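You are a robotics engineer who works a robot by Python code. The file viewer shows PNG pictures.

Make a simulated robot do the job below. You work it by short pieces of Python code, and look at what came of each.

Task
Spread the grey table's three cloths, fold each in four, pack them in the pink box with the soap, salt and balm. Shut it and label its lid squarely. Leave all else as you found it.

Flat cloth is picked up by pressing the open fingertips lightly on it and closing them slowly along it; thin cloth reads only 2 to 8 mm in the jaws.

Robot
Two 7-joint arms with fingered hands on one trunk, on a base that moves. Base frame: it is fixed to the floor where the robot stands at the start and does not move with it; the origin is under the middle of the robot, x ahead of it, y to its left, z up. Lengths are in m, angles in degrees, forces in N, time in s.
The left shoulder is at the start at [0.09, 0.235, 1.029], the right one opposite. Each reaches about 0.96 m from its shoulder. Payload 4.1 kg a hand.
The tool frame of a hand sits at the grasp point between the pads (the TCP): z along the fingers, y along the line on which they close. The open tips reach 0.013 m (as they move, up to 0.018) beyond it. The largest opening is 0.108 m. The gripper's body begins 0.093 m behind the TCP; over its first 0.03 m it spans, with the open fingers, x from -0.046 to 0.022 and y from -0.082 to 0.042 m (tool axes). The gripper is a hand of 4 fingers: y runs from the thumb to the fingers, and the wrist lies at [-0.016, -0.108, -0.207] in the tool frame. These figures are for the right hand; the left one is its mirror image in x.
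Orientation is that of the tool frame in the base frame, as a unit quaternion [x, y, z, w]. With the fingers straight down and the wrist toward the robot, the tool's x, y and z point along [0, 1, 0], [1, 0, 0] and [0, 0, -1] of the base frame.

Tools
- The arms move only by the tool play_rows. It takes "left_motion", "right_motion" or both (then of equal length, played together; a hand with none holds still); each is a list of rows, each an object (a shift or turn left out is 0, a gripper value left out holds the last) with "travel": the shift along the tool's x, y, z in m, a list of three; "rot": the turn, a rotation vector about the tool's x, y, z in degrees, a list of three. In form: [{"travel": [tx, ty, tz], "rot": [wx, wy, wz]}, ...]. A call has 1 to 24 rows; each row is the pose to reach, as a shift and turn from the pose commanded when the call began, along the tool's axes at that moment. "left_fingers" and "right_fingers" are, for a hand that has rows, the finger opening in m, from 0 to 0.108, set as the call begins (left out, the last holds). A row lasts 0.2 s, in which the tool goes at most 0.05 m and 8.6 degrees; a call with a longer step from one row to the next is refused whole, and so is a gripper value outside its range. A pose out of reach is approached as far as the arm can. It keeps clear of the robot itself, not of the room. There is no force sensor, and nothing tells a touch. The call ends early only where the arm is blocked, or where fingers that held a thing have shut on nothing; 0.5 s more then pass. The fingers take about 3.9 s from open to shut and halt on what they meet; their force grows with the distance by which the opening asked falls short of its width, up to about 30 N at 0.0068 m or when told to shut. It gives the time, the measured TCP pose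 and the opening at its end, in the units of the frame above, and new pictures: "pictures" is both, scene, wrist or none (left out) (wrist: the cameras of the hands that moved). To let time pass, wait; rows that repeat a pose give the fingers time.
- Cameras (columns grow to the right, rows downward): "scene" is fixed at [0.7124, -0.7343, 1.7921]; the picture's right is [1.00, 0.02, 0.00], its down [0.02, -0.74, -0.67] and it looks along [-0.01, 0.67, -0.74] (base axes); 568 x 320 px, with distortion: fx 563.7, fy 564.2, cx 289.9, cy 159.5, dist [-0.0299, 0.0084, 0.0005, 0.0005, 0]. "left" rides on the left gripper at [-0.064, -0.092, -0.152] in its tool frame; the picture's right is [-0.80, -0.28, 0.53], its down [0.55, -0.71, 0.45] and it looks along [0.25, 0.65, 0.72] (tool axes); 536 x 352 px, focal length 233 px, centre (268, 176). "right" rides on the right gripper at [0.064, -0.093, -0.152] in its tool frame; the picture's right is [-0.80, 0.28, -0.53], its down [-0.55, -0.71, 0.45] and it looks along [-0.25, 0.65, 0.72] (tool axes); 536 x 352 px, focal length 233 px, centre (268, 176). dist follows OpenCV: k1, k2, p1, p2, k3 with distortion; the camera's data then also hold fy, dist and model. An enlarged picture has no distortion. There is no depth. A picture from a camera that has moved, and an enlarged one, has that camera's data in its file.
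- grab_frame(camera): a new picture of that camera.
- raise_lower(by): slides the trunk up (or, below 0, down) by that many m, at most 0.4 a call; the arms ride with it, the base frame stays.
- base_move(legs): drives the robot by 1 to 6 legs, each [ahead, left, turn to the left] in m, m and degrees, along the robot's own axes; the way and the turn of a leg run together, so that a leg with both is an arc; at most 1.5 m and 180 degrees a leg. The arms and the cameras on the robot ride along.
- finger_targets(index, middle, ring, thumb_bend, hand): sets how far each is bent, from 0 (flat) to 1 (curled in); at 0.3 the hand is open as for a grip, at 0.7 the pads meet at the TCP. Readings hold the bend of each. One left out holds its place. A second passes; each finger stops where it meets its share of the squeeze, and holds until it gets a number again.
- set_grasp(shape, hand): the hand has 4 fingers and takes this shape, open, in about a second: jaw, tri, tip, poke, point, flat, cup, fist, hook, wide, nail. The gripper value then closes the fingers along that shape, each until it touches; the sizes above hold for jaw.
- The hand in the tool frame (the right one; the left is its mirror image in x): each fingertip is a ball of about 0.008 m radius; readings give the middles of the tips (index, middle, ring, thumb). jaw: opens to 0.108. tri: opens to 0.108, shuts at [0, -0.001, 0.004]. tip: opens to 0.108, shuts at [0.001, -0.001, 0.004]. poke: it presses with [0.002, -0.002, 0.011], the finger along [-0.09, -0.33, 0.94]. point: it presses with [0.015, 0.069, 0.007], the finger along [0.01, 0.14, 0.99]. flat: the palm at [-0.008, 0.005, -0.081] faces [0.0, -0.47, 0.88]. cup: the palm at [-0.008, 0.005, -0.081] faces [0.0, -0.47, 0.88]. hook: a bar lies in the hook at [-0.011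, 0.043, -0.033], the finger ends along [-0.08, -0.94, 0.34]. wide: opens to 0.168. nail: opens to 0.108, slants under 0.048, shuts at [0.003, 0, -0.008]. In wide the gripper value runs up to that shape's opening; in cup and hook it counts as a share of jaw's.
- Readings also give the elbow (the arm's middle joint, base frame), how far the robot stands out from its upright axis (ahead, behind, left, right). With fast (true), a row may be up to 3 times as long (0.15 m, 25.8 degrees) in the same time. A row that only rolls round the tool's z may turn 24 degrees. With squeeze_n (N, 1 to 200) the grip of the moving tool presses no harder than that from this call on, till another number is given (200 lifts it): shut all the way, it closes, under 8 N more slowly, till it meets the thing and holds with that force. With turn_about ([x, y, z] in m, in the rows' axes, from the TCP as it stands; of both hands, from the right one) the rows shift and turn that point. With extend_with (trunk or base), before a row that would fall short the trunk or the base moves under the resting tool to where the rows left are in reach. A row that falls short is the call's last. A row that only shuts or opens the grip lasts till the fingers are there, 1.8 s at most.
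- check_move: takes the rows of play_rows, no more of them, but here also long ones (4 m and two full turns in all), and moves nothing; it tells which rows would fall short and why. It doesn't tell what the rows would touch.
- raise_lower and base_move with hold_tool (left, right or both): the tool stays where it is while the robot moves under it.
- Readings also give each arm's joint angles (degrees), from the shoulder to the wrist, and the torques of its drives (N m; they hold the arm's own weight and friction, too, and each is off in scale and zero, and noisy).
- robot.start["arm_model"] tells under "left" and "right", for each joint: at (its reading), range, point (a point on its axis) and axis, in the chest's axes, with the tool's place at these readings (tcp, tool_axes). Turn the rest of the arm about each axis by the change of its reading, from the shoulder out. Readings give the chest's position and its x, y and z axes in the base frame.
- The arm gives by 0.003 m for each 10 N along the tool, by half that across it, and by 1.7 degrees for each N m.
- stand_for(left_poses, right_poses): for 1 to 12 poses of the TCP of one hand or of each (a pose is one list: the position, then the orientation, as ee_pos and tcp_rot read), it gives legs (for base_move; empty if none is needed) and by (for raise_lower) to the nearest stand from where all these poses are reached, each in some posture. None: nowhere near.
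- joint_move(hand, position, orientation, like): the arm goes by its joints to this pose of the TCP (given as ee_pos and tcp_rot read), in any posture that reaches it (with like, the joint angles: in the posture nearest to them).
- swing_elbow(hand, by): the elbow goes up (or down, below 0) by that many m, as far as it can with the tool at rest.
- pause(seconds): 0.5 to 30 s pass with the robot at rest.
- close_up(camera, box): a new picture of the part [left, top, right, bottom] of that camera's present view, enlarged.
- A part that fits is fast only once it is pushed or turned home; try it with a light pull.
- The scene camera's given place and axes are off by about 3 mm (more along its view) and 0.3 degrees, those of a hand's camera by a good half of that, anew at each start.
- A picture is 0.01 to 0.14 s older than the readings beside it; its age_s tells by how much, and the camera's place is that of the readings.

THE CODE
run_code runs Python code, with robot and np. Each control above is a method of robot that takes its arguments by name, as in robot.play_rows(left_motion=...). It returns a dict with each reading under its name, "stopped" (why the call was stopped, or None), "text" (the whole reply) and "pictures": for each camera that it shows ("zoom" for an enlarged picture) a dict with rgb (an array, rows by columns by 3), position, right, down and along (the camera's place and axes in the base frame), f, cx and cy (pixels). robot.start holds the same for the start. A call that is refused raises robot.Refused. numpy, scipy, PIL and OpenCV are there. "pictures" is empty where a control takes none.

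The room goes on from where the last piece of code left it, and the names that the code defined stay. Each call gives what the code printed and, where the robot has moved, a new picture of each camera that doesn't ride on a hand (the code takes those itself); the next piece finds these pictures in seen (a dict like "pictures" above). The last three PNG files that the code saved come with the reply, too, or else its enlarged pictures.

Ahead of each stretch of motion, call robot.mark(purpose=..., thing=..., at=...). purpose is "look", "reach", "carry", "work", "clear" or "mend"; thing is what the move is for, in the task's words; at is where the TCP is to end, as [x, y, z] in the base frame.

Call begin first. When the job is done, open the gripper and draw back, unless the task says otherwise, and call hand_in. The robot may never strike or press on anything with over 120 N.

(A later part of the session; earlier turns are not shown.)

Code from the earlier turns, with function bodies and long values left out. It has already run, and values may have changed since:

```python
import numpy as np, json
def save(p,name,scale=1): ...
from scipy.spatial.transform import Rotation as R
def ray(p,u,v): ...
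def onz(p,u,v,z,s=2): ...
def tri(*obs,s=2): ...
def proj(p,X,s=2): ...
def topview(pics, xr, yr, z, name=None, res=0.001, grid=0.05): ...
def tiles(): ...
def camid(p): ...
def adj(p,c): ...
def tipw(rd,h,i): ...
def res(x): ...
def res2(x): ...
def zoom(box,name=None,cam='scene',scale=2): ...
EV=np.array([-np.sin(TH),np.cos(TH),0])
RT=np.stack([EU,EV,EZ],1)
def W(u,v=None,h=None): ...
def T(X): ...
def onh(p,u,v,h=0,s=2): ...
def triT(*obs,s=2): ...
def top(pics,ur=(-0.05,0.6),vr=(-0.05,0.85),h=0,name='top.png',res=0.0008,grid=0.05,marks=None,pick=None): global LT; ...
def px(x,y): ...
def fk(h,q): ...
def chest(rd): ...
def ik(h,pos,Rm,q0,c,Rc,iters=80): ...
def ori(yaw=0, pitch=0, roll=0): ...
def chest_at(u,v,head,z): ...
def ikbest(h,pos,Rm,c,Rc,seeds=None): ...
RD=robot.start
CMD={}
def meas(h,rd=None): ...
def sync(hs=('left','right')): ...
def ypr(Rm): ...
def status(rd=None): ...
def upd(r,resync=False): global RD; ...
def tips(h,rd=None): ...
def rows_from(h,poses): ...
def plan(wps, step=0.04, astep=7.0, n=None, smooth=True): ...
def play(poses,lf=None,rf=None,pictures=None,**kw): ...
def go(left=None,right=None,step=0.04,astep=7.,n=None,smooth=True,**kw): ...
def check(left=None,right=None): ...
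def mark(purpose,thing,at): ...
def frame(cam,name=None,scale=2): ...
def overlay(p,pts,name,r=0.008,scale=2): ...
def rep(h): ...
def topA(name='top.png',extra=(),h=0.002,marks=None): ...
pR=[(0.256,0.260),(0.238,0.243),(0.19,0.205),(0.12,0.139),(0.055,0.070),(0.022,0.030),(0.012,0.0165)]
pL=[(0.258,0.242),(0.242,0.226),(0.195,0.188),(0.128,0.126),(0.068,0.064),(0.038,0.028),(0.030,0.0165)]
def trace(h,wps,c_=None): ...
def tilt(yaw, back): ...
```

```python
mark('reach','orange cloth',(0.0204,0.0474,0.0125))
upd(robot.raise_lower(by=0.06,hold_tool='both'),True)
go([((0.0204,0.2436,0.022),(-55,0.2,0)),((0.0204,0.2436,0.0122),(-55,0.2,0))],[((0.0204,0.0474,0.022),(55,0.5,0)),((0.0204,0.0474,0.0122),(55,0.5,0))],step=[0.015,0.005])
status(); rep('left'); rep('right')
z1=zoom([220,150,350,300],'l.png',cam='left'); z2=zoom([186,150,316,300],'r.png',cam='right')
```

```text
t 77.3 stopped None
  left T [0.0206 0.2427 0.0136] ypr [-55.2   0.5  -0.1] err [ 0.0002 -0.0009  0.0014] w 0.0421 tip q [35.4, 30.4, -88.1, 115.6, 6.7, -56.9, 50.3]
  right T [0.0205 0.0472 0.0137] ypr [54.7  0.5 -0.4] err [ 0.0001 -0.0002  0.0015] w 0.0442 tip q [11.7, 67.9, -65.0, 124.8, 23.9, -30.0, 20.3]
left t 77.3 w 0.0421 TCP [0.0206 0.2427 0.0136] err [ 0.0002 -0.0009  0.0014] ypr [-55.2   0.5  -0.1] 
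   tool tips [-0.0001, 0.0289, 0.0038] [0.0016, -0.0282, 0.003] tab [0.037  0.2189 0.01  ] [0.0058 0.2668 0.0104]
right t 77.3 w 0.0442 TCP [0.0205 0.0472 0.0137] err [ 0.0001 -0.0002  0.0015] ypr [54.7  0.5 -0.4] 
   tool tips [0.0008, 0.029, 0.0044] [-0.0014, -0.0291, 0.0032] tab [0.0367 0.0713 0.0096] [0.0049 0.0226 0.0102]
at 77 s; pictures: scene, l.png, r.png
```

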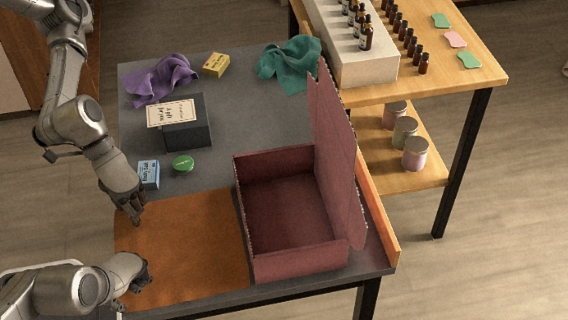

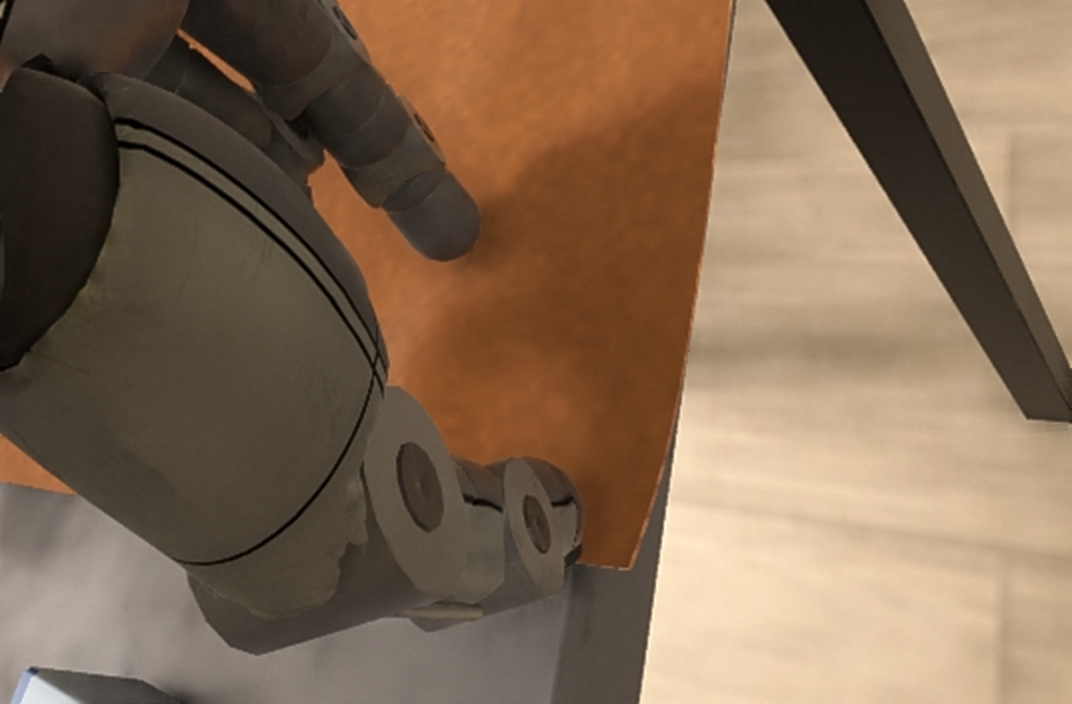

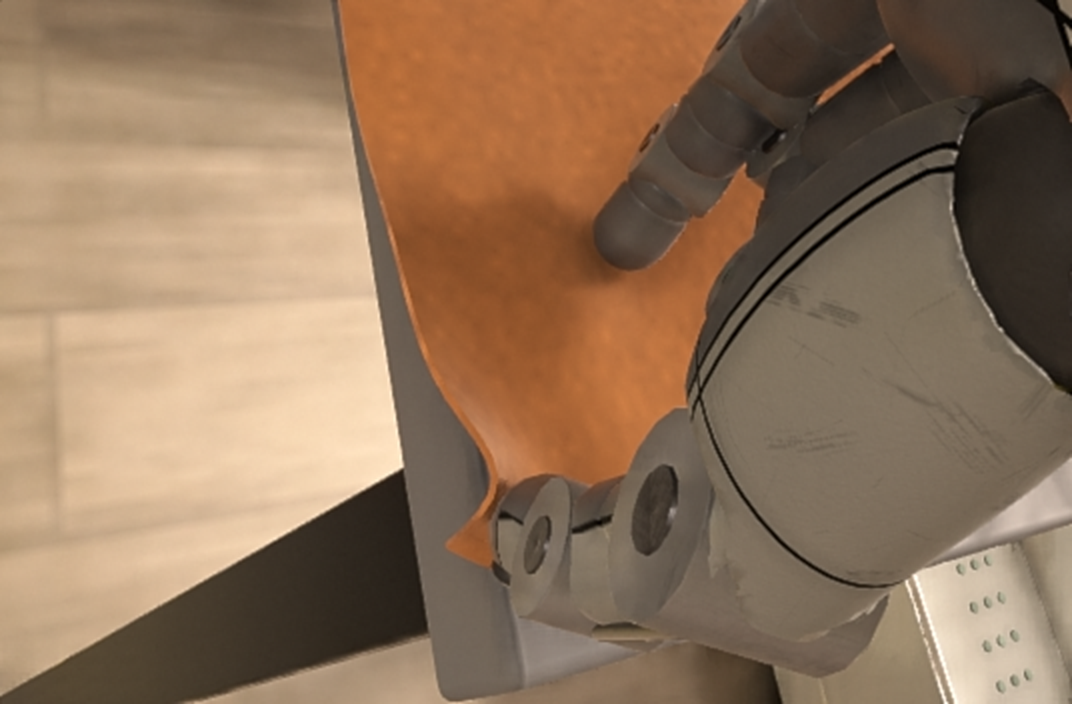

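```python
def hold(n,hs=('left','right'),**kw): return play({h:[CMD[h]]*n for h in hs},**kw)
hold(2,lf=0.02,rf=0.02)
rep('left'); rep('right')
z1=zoom([220,150,350,300],'l.png',cam='left'); z2=zoom([186,150,316,300],'r.png',cam='right')
```

```text
STOPPED stopped in row 2 (right hand): the held thing left the tool; the commanded pose is now the measured one
t: 79.4
left_ee_pos: [0.3364, -0.0132, 0.8132]
left_tcp_rot: [0.912, 0.41, 0.0, 0.005]
left_gripper_width: 0.0107
left_shape: tip
left_bend: [0.7, 0.99, 1.0, 0.66]
left_fingertips: [[-0.0024, 0.008, 0.003], [0.0094, -0.0035, -0.0602], [0.0265, -0.0076, -0.0679], [-0.0013, -0.0114, 0.0023]]
left_joint angles: [35.3, 30.4, -88.1, 115.6, 6.7, -56.9, 50.3]
left_joint torques: [19.58, 1.43, 4.97, 5.72, -1.52, 0.56, -0.09]
left_elbow: [0.142, 0.388, 1.05]
right_ee_pos: [0.3819, -0.2035, 0.8125]
right_tcp_rot: [0.189, 0.982, 0.004, 0.003]
right_gripper_width: 0.02
right_shape: tip
right_bend: [0.7, 0
left t 79.4 w 0.0107 TCP [0.0208 0.2428 0.0132] err [0. 0. 0.] ypr [-55.1   0.5  -0.2] 
   tool tips [-0.0024, 0.008, 0.003] [-0.0013, -0.0114, 0.0023] tab [0.0235 0.2349 0.0103] [0.0133 0.2514 0.0108]
right t 79.4 w 0.02 TCP [0.0205 0.0472 0.0125] err [0. 0. 0.] ypr [54.7  0.5 -0.3] 
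   tool tips [0.0009, 0.0116, 0.0027] [0.0003, -0.0125, 0.0011] tab [0.0265 0.0572 0.0099] [0.0131 0.0372 0.0113]
at 80 s; pictures: scene, l.png, r.png
```

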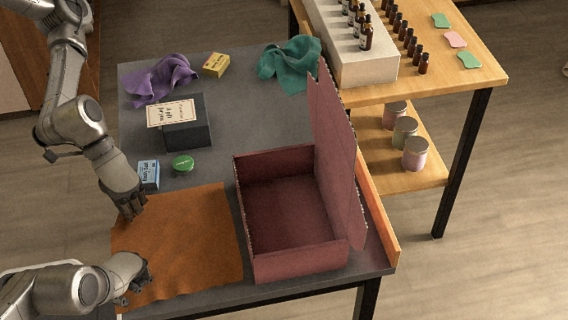

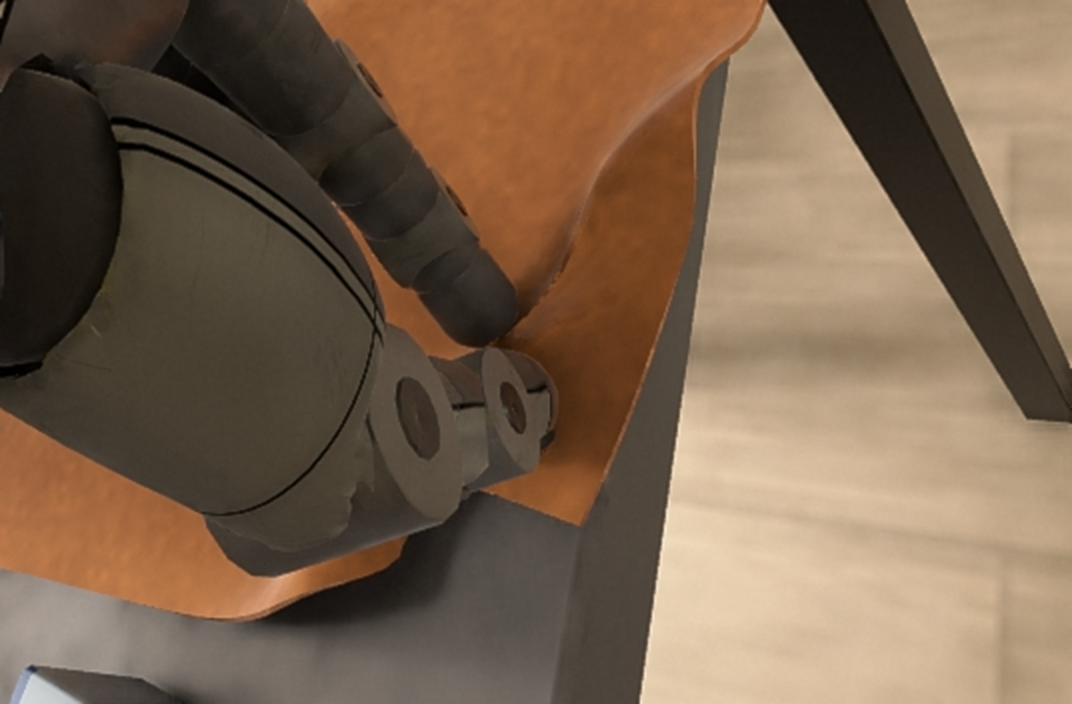

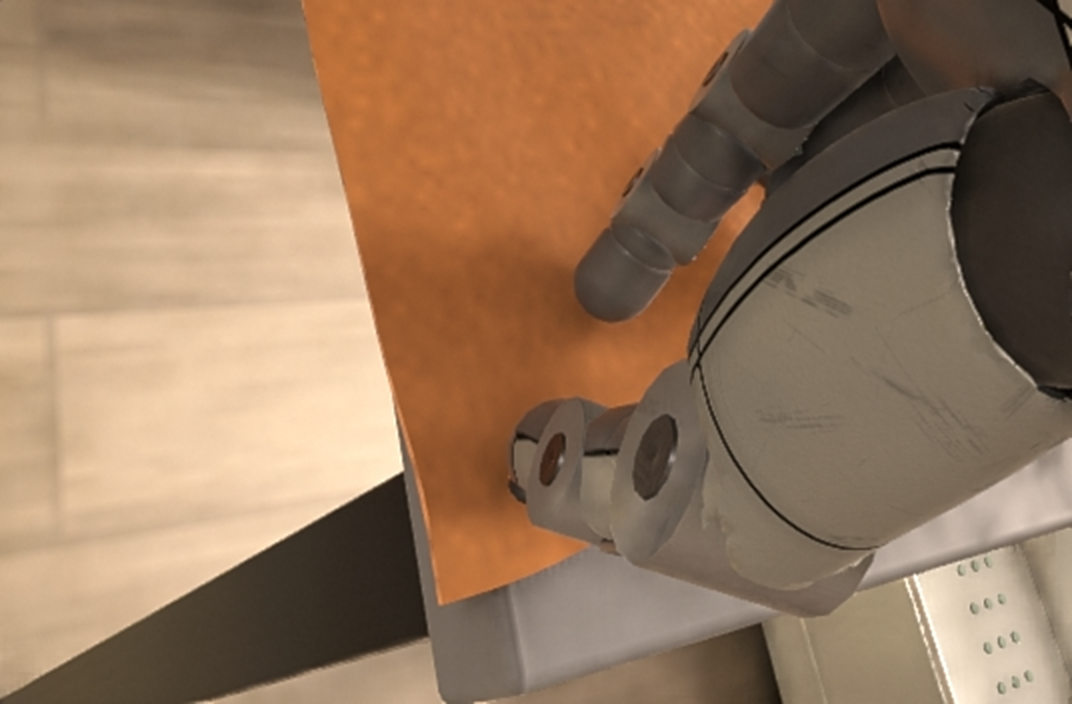

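```python
mark('mend','orange cloth',(-0.01,0.03,0.035))
go([(T(CMD['left'][0])-[0,0,0.0008],CMD['left'][1])]*2,[((0.018,0.045,0.025),(54,8,0)),((-0.012,0.030,0.04),(45,28,0))],lf=0.0,rf=0.036,astep=6)
status(); rep('left'); rep('right')
z1=zoom([220,150,350,300],'l.png',cam='left'); z2=zoom([150,120,330,300],'r.png',cam='right'); PS=topA()
```

```text
t 81.7 stopped None
  left T [0.0211 0.243  0.013 ] ypr [-55.1   0.4  -0.2] err [0.0002 0.0001 0.0006] w 0.0016 tip q [35.4, 30.5, -88.1, 115.5, 6.8, -56.8, 50.3]
  right T [-0.0115  0.0297  0.04  ] ypr [45.2 27.5 -0.1] err [ 0.0005 -0.0003 -0.    ] w 0.0364 tip q [-22.1, 60.2, -37.6, 119.8, 9.6, 2.1, 18.9]
left t 81.7 w 0.0016 TCP [0.0211 0.243  0.013 ] err [0.0002 0.0001 0.0006] ypr [-55.1   0.4  -0.2] 
   tool tips [-0.0014, 0.0045, 0.0038] [-0.0001, -0.0069, 0.0017] tab [0.0225 0.2385 0.0092] [0.0171 0.2486 0.0113]
right t 81.7 w 0.0364 TCP [-0.0115  0.0297  0.04  ] err [ 0.0005 -0.0003 -0.    ] ypr [45.2 27.5 -0.1] 
   tool tips [-0.0001, 0.026, 0.0041] [-0.0016, -0.0265, 0.0037] tab [0.0062 0.0473 0.0484] [-0.0257  0.0131  0.0245]
at 82 s; pictures: scene, l.png, r.png, top.png
```

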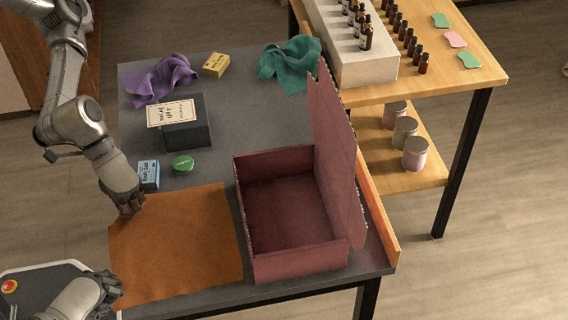

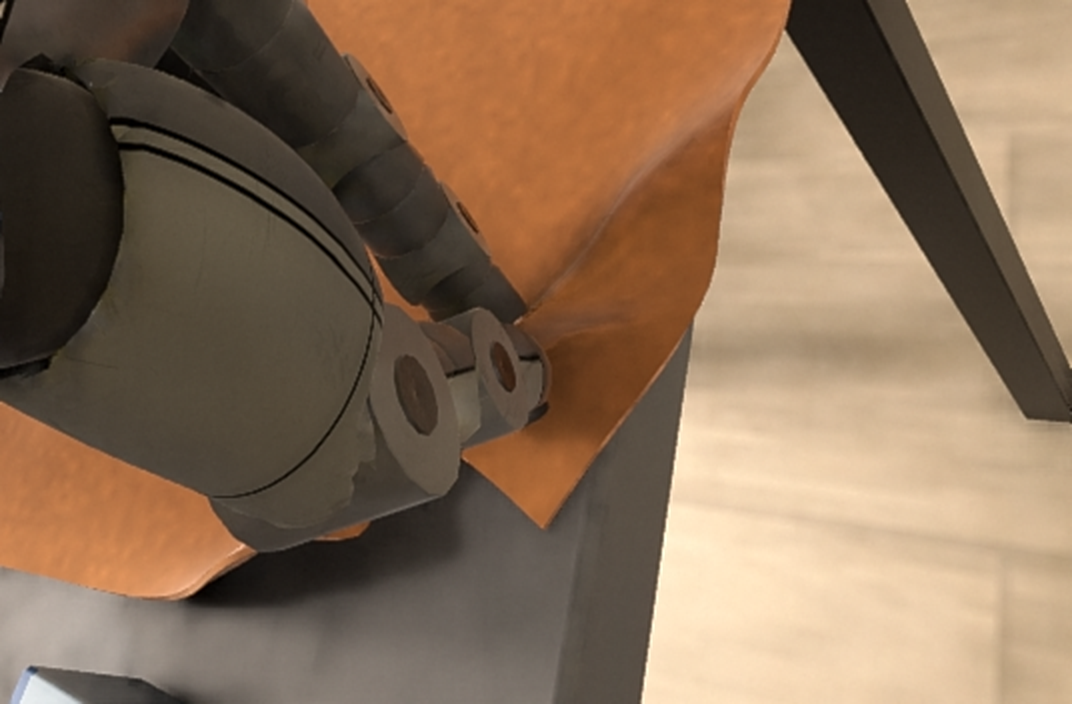

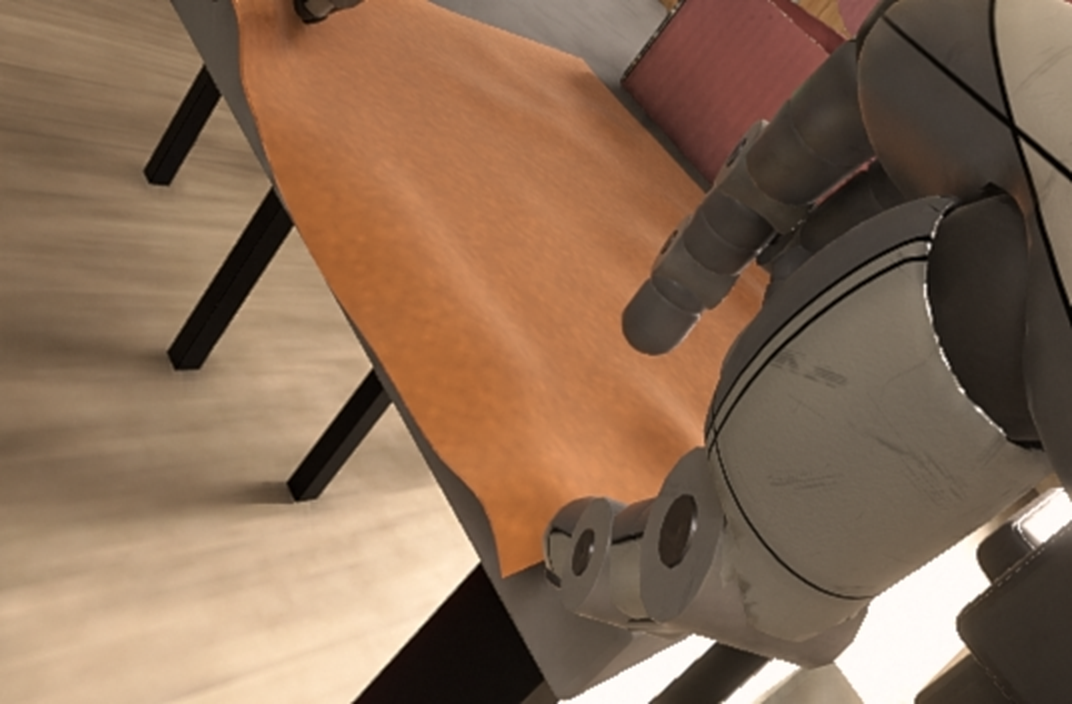

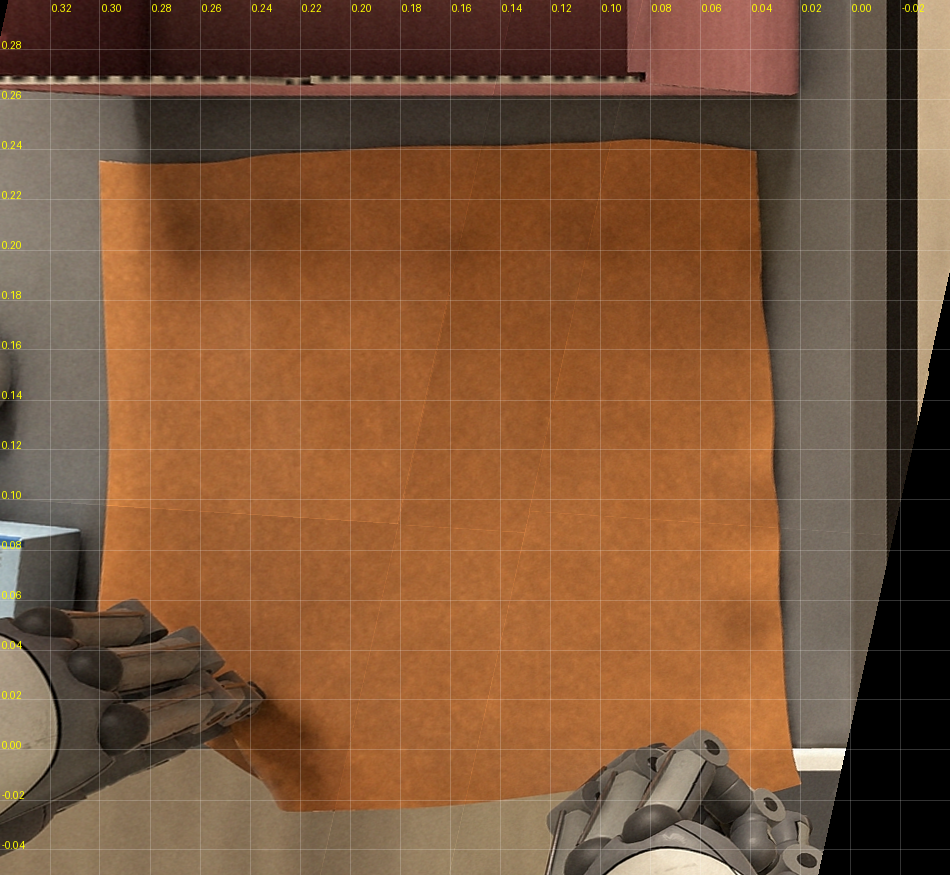

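```python
def S(ps,x,y,h=0.002):
    # a point of the last top view -> an observation in the sharpest scene tile that holds it
    X=W(*px(x,y),h)
    for p in ps:
        uv=proj(p,X)
        if 5<uv[0]<p['rgb'].shape[1]*2-5 and 5<uv[1]<p['rgb'].shape[0]*2-5: return (p,uv[0],uv[1])
print(triT((z2,504,578),S(PS,800,784)))
print(triT((z2,584,58),S(PS,99,161)))
print(onh(z1,545,529,0.002))
for uv in [(485,510),(440,450),(380,370),(330,290)]: print(onh(z2,*uv,-0.004),onh(z2,*uv,-0.008))
trace('right',[((-0.02,0.035,0.01),(40,42,0)),((-0.012,0.04,0.006),(40,45,0)),((-0.03,0.04,0.04),(45,25,0)),((-0.03,0.04,0.09),(45,0,0)),((0.04,0.04,0.12),tilt(45,15))])
```

```text
(array([-0.0159,  0.0242, -0.0077]), [0.0013, 0.0013])
(array([0.2361, 0.2998, 0.0011]), [0.0012, 0.0012])
[0.008  0.2687 0.002 ]
[-0.0155  0.0373 -0.004 ] [-0.0111  0.0394 -0.008 ]
[-0.0186  0.0543 -0.004 ] [-0.0142  0.0569 -0.008 ]
[-0.0229  0.0784 -0.004 ] [-0.0186  0.0817 -0.008 ]
[-0.0246  0.1045 -0.004 ] [-0.0204  0.1086 -0.008 ]
   right [-0.02   0.035  0.01 ] err 0.000 marg 36 [-26.  48. -35. 108.  11.  22.  10.] elbow [-0.44 -0.21  0.28]
   right [-0.012  0.04   0.006] err 0.000 marg 38 [-24.  48. -37. 105.  14.  26.   7.] elbow [-0.43 -0.21  0.27]
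   right [-0.03  0.04  0.04] err 0.000 marg 21 [-23.  60. -38. 122.   5.  -2.  22.] elbow [-0.41 -0.26  0.33]
   right [-0.03  0.04  0.09] err 0.000 marg 4 [  4.  77. -61. 140.  10. -38.  41.] elbow [-0.27 -0.31  0.41]
   right [0.04 0.04 0.12] err 0.000 marg 9 [ 32.  77. -67. 134.  54. -43.  28.] elbow [-0.17 -0.3   0.45]
at 82 s; pictures: none, as the robot has not moved
```

```python
def tcp_for(tip_tab,tip_tool,o):
    Rm=o if np.shape(o)==(3,3) else ori(*o)
    return np.array(tip_tab,float)-RT.T@Rm@np.array(tip_tool,float)
oE=(25,52,0)
th_open=[-0.001,-0.0225,0.0033]; th_shut=[0.0005,-0.007,0.003]
P0=tcp_for((-0.036,0.030,-0.012),th_open,oE); P1=tcp_for((-0.0115,0.037,-0.0215),th_open,oE); P2=tcp_for((-0.0112,0.037,-0.003),th_shut,oE)
print(P0,P1,P2, 'index',P1+RT.T@ori(*oE)@[0,0.022,0.004])
check(right=[(P0,oE),(P1,oE),(P2,oE)])
go(right=[(P0,oE),(P1,oE)],step=[0.015,0.008],rf=0.029)
status(); rep('right')
z2=zoom([150,120,330,300],'r.png',cam='right'); z3=zoom([85,265,165,320],'s.png')
```

```text
[-0.0262  0.0357  0.0078] [-0.0017  0.0427 -0.0017] [-0.0092  0.0374  0.0044] index [0.0134 0.0497 0.0131]
every row is in reach
right fingertips at the last pose, as now bent (base frame): [[0.37, -0.208, 0.823], [0.328, -0.253, 0.833], [0.331, -0.273, 0.836], [0.346, -0.23, 0.782]]
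t 84.1 stopped None
  left T [0.0205 0.2429 0.013 ] ypr [-55.1   0.5  -0.2] err [-0.0004  0.0001  0.0006] w 0.0008 tip q [35.4, 30.3, -88.1, 115.5, 6.8, -56.9, 50.3]
  right T [-0.0017  0.0428 -0.0013] ypr [25.2 51.8 -0.3] err [-0.      0.0001  0.0004] w 0.0291 tip q [-31.1, 29.4, -26.3, 101.5, 8.7, 28.2, 3.3]
right t 84.1 w 0.0291 TCP [-0.0017  0.0428 -0.0013] err [-0.      0.0001  0.0004] ypr [25.2 51.8 -0.3] 
   tool tips [-0.0002, 0.0215, 0.0038] [-0.0006, -0.0231, 0.003] tab [0.0131 0.0495 0.0133] [-0.0122  0.0371 -0.0213]
at 84 s; pictures: scene, r.png, s.png
```

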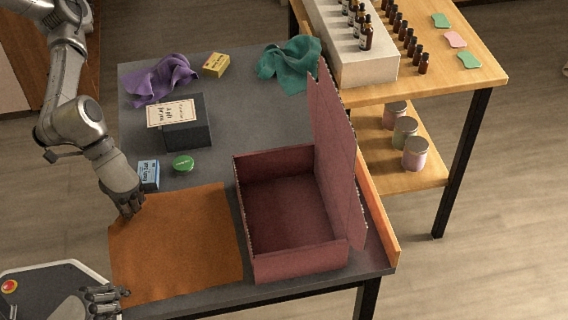

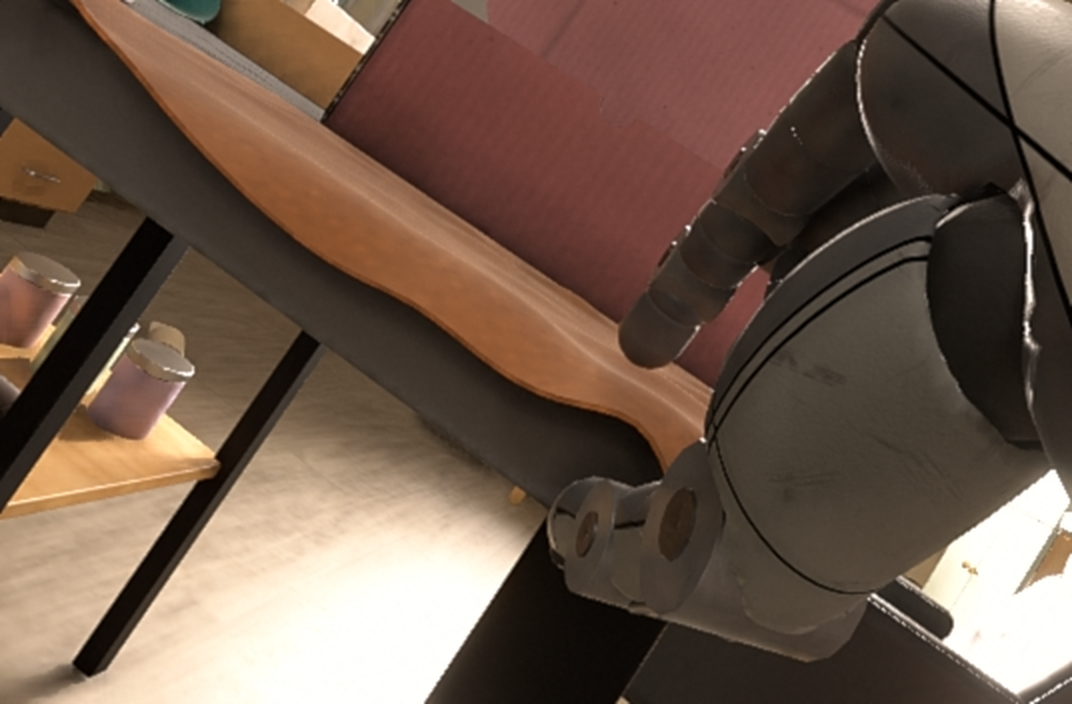

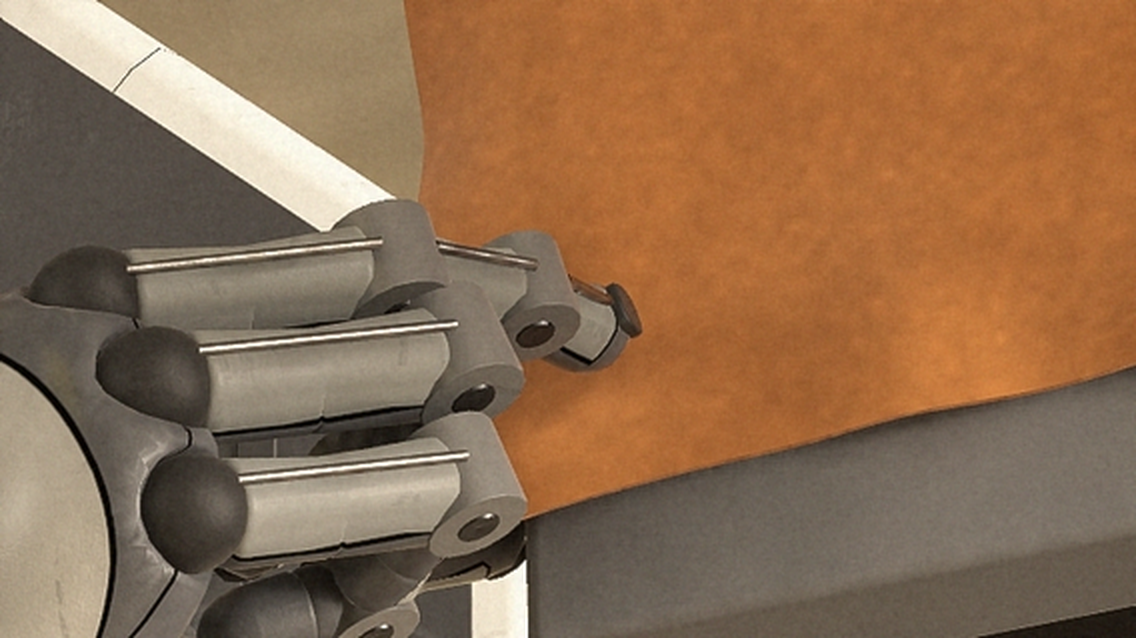

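```python
ps=plan({'right':[(P2,oE)]},n=3); ps['right']+= [ps['right'][-1]]*2
play(ps,rf=0.0,squeeze_n=15)
rep('right')
z0=zoom([150,120,330,300],'r0.png',cam='right')
mark('work','orange cloth',(-0.015,0.037,0.03))
go([((0.012,0.243,0.035),(-55,0,0))],[((-0.018,0.036,0.028),(28,42,0))],step=0.008)
rep('right'); rep('left')
z1=zoom([220,100,400,300],'l.png',cam='left'); z2=zoom([150,120,330,300],'r.png',cam='right')
```

```text
right t 85.6 w 0.0 TCP [-0.0101  0.0378  0.0051] err [-0.0009  0.0004  0.0007] ypr [25.1 51.9 -0.3] 
   tool tips [0.0022, 0.0067, 0.0046] [0.0015, -0.01, 0.0039] tab [-0.004   0.0431  0.0075] [-0.0136  0.0378 -0.0052]
right t 87.2 w 0.0 TCP [-0.0188  0.0363  0.0278] err [-0.0008  0.0003 -0.0002] ypr [28.1 41.9 -0.1] 
   tool tips [0.0019, 0.0036, 0.0045] [0.0015, -0.01, 0.0039] tab [-0.0147  0.0406  0.0269] [-0.0238  0.0353  0.0182]
left t 87.2 w 0.0005 TCP [0.0114 0.2435 0.0354] err [-0.0006  0.0005  0.0004] ypr [-55.1  -0.    0.3] 
   tool tips [-0.0014, 0.0045, 0.0038] [-0.0001, -0.0069, 0.0017] tab [0.0129 0.239  0.0316] [0.0074 0.2491 0.0337]
at 87 s; pictures: scene, r0.png, l.png, r.png
```

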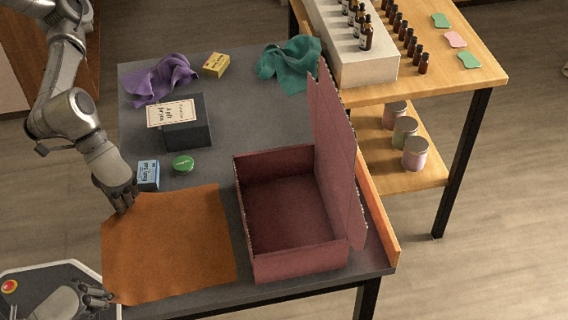

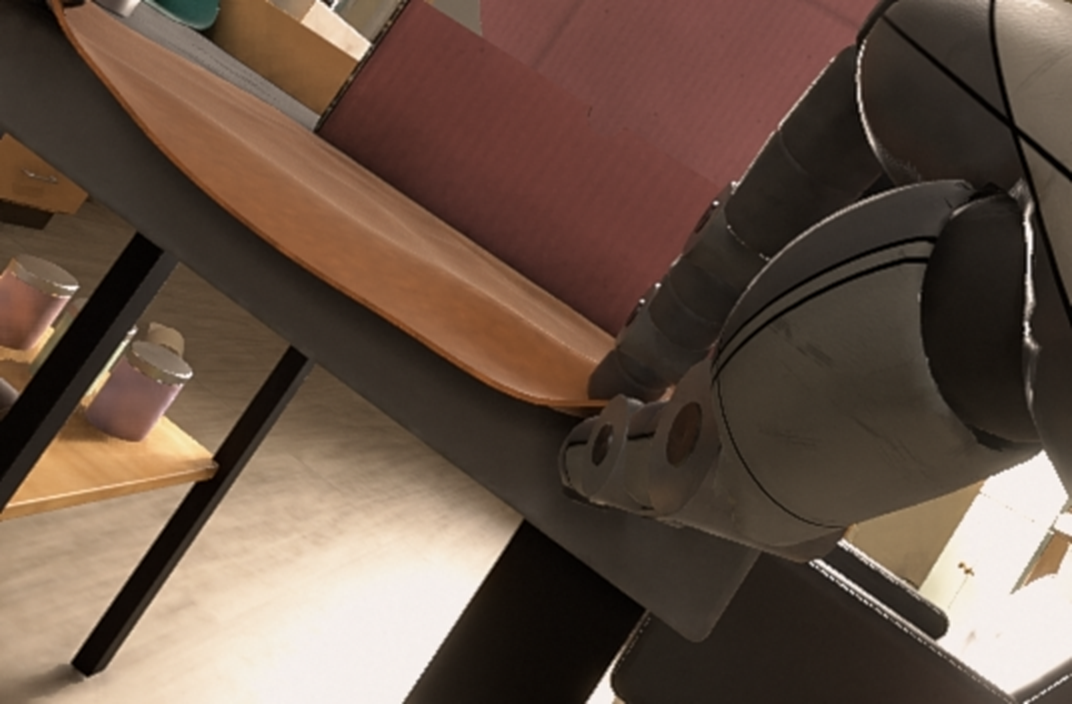

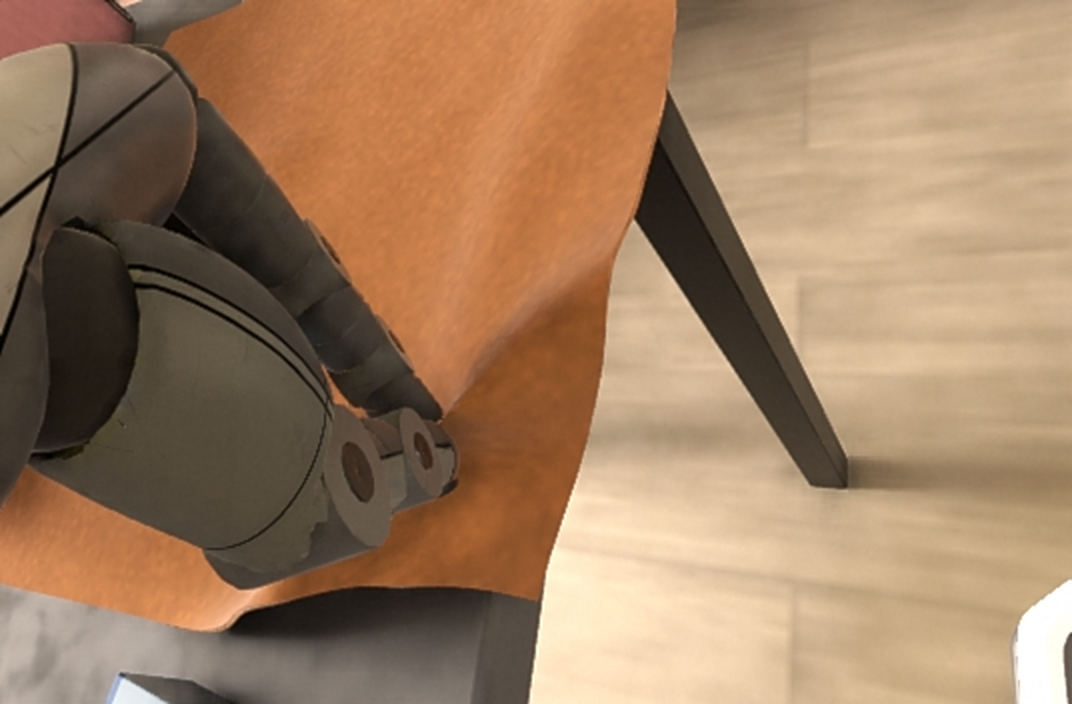

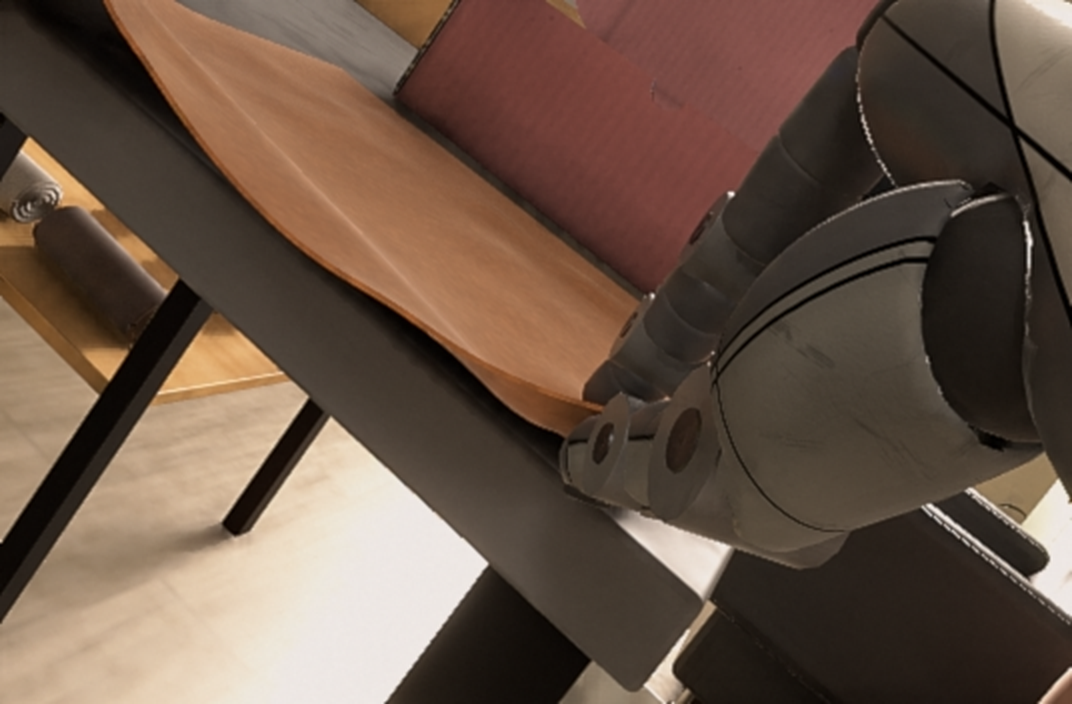

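```python
Lw=[((-0.010,0.205,0.028),(-55,0,0)),((-0.034,0.187,0.028),(-55,0,0))]
Rw=[((-0.040,-0.004,0.022),(30,38,0)),((-0.064,-0.022,0.022),(32,34,0))]
check(Lw,Rw)
mark('work','orange cloth',Rw[-1][0])
go(Lw,Rw,step=0.012)
status()
z1=zoom([200,0,480,300],'l.png',cam='left'); z2=frame('right','r.png'); 
def topA(name='top.png',extra=(),h=0.002,marks=None):
    ps=[zoom(b) for b in ([85,165,185,235],[175,165,275,235],[85,215,185,285],[175,215,275,285],[85,255,185,320],[175,255,275,320])]
    top(ps+list(extra),(-0.06,0.29),(-0.06,0.32),h=h,name=name,res=0.0004,grid=0.02,marks=marks); return ps
PS=topA()
```

```text
every row is in reach
left fingertips at the last pose, as now bent (base frame): [[0.297, -0.085, 0.825], [0.299, -0.072, 0.891], [0.311, -0.058, 0.899], [0.29, -0.077, 0.826]]
right fingertips at the last pose, as now bent (base frame): [[0.319, -0.284, 0.821], [0.296, -0.323, 0.874], [0.305, -0.34, 0.879], [0.311, -0.294, 0.814]]
t 89.3 stopped None
  left T [-0.0342  0.1871  0.0284] ypr [-55.1  -0.    0.3] err [-0.0002  0.0001  0.0004] w 0.0005 tip q [33.6, 21.4, -91.0, 117.1, 2.5, -67.7, 53.2]
  right T [-0.064  -0.0216  0.0223] ypr [31.9 33.9  0.2] err [-0.      0.0004  0.0003] w 0.0 tip q [-39.2, 48.7, -24.4, 115.3, 8.9, 13.5, 12.7]
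at 89 s; pictures: scene, l.png, r.png, top.png
```

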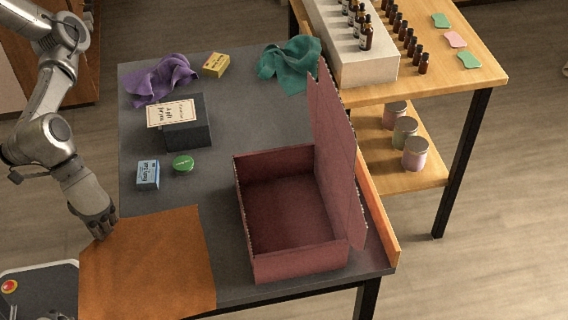

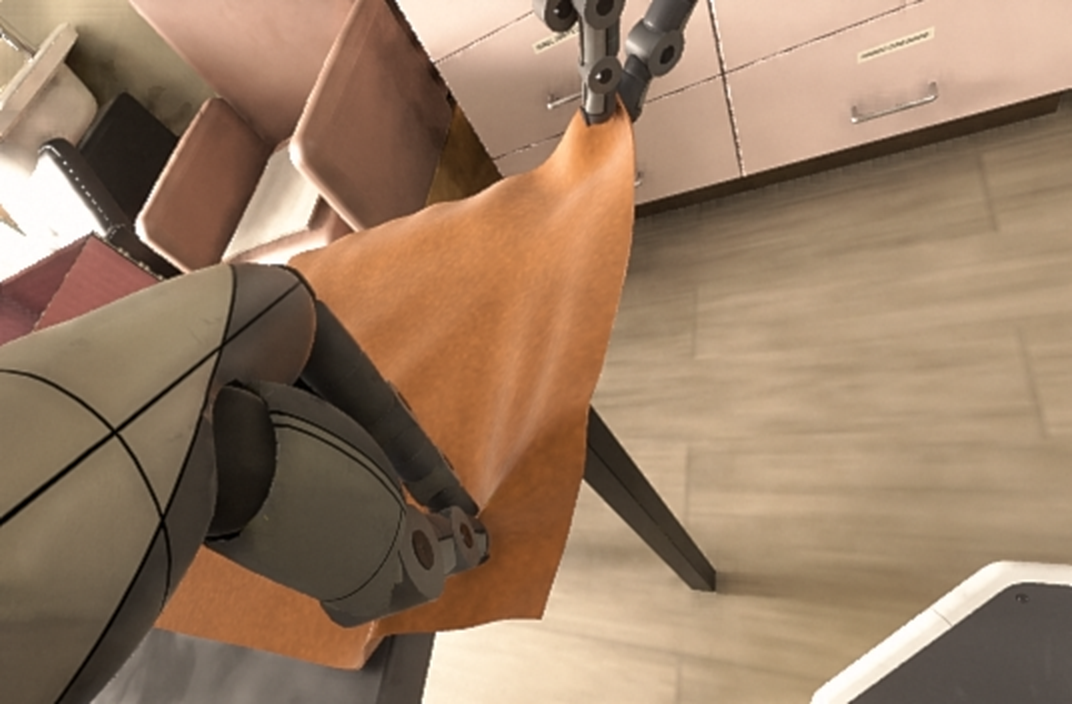

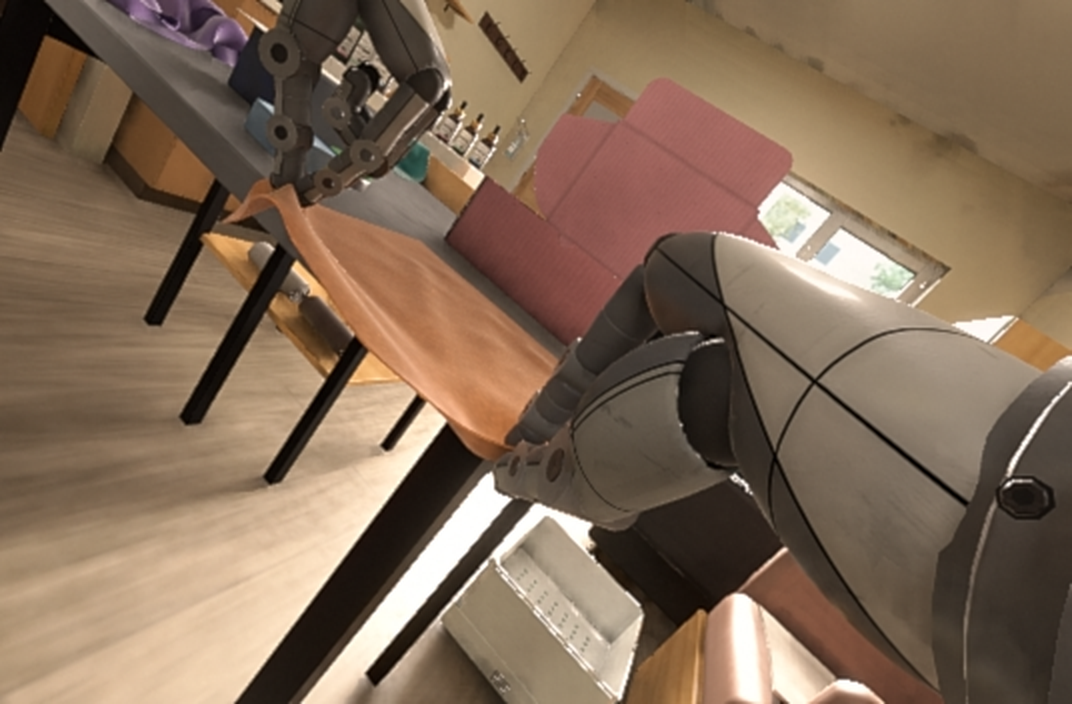

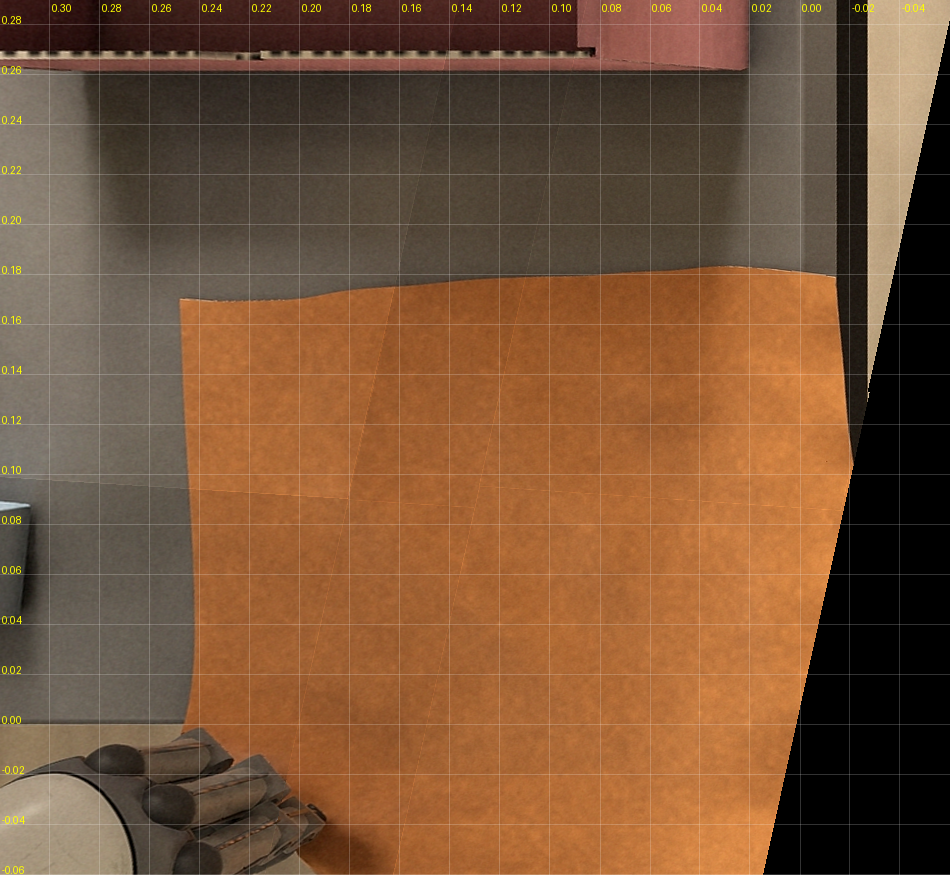

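```python
def spheres(h,w=0.0,shape='tip'):
    a=w/2
    S_=[(0,0.008+a,0.004,0.009),(0.002,0.022+a*0.85,-0.012,0.011),(0.006,0.034+a*0.55,-0.035,0.011),(0.011,0.03,-0.085,0.013),
        (0,-0.008-a,0.003,0.009),(0,-0.022-a*0.8,-0.014,0.011),(-0.003,-0.04-a*0.4,-0.04,0.013),(-0.005,-0.045,-0.08,0.02),
        (-0.012,0.03,-0.088,0.014),(-0.036,0.026,-0.09,0.014),(-0.013,0.0,-0.11,0.035),(-0.015,-0.04,-0.135,0.036),(-0.016,-0.07,-0.16,0.045),(-0.016,-0.108,-0.207,0.06),(0.064,-0.093,-0.152,0.025)]
    if shape=='tip': S_+=[(-0.01,0.03,-0.04,0.011),(-0.031,0.026,-0.045,0.011),(-0.01,0.008,-0.04,0.011),(-0.03,0.005,-0.045,0.011)]
    else: S_+=[(-0.01,0.008+a,0.004,0.009),(-0.028,0.008+a,0,0.009),(-0.011,0.034+a*0.55,-0.035,0.011),(-0.032,0.032+a*0.55,-0.038,0.011)]
    S_=np.array(S_,float)
    if h=='left': S_[:,0]*=-1
    return S_
OBS={'table':((0,0,-0.028),(0.55,0.8,0)),'boxF':((0.262,0.021,0),(0.266,0.29,0.096)),'boxL':((0.262,0.279,0),(0.447,0.29,0.096)),'boxR':((0.262,0.021,0),(0.447,0.032,0.096)),
     'lid':((0.444,0.021,0),(0.45,0.29,0.36)),'wings':((0.444,-0.055,0.1),(0.45,0.365,0.27)),'disp':((0.09,0.415,0),(0.226,0.535,0.078)),'salt':((0.044,0.307,0),(0.096,0.38,0.031)),'balm':((0.128,0.335,0),(0.18,0.387,0.027)),
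     'soap':((0.22,0.655,0),(0.3,0.74,0.03)),'rail':((0.538,0,0),(0.55,0.8,0.07)),'shop':((0.56,0.42,0),(0.9,1.2,0.22))}
def clear(h,p,o,w=0.0,shape='tip',skip=()):
    Rm=RT.T@(o if np.shape(o)==(3,3) else ori(*o)); S_=spheres(h,w,shape); C=np.array(p,float)+S_[:,:3]@Rm.T; out=[]
    for n,(lo_,hi) in OBS.items():
        if n in skip: continue
        d=np.linalg.norm(np.maximum(np.maximum(np.array(lo_)-C,C-np.array(hi)),0),axis=1)-S_[:,3]
        if n=='table': d[[0,4]]+=0.02
        out.append((round(float(d.min()),3),n,int(d.argmin())))
    return sorted(out)[:2]
def rv(ang,Rm): return R.from_rotvec(EV*np.radians(ang)).as_matrix()@Rm
R0r=ori(28,45,0); R0l=ori(-55,0,0)
Rw=[((-0.02,-0.016,0.075),rv(28,R0r)),((0.05,-0.010,0.10),rv(48,R0r)),((0.12,-0.004,0.07),rv(66,R0r)),((0.158,-0.001,0.035),rv(75,R0r))]
Lw=[((0.0,0.189,0.06),rv(8,R0l)),((0.05,0.192,0.078),rv(20,R0l)),((0.098,0.195,0.058),rv(31,R0l)),((0.122,0.197,0.035),rv(37,R0l))]
for h,w in(('left',Lw),('right',Rw)):
    for p,o in w: print(h,clear(h,p,o))
trace('right',Rw); check(Lw,Rw)
```

```text
left [(0.059, 'table', 1), (0.111, 'salt', 5)]
left [(0.075, 'table', 1), (0.105, 'salt', 5)]
left [(0.052, 'table', 1), (0.067, 'boxF', 9)]
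left [(0.027, 'table', 1), (0.033, 'boxF', 10)]
right [(0.083, 'table', 1), (0.254, 'boxF', 2)]
right [(0.101, 'table', 1), (0.173, 'boxF', 2)]
right [(0.064, 'table', 1), (0.087, 'boxF', 3)]
right [(0.025, 'table', 1), (0.034, 'boxF', 3)]
   right [-0.02  -0.016  0.075] err 0.000 marg 17 [-31.  61. -26. 127.   7. -11.  42.] elbow [-0.44 -0.27  0.35]
   right [ 0.05 -0.01  0.1 ] err 0.000 marg 16 [  4.  79. -49. 128.  33. -23.  55.] elbow [-0.27 -0.32  0.43]
   right [ 0.12  -0.004  0.07 ] err 0.000 marg 31 [ 33.  72. -65. 112.  76. -36.  35.] elbow [-0.15 -0.29  0.43]
   right [ 0.158 -0.001  0.035] err 0.000 marg 48 [ 37.  61. -61.  95.  89. -49.  24.] elbow [-0.11 -0.25  0.39]
every row is in reach
left fingertips at the last pose, as now bent (base frame): [[0.445, -0.039, 0.832], [0.485, -0.017, 0.882], [0.498, -0.002, 0.88], [0.439, -0.03, 0.836]]
right fingertips at the last pose, as now bent (base frame): [[0.526, -0.213, 0.831], [0.566, -0.239, 0.883], [0.574, -0.257, 0.881], [0.517, -0.221, 0.837]]
at 89 s; pictures: scene
```

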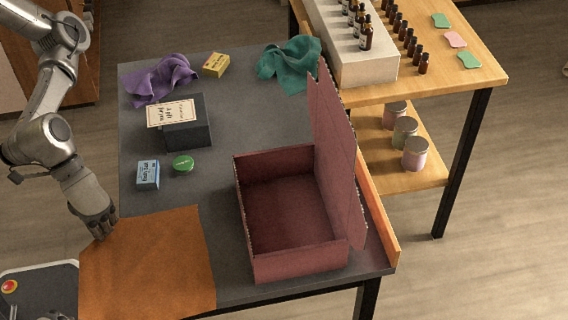

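```python
mark('work','orange cloth',Rw[-1][0])
go(Lw,Rw,step=0.02,astep=6)
status()
z1=frame('left','l.png'); z2=frame('right','r.png'); z3=zoom([110,180,270,320],'s.png')
```

```text
t 93.3 stopped None
  left T [0.1225 0.197  0.0347] ypr [-60.7 -20.  -31.5] err [ 0.0005 -0.     -0.0003] w 0.0 tip q [53.9, 19.0, -72.9, 83.5, 80.1, -58.3, 19.5]
  right T [ 0.1579 -0.0011  0.0356] ypr [ 21.5 -24.6  29.7] err [-0.0001 -0.0001  0.0006] w 0.0 tip q [29.2, 58.5, -49.5, 96.9, 82.8, -56.0, 23.9]
at 93 s; pictures: scene, l.png, r.png, s.png
```

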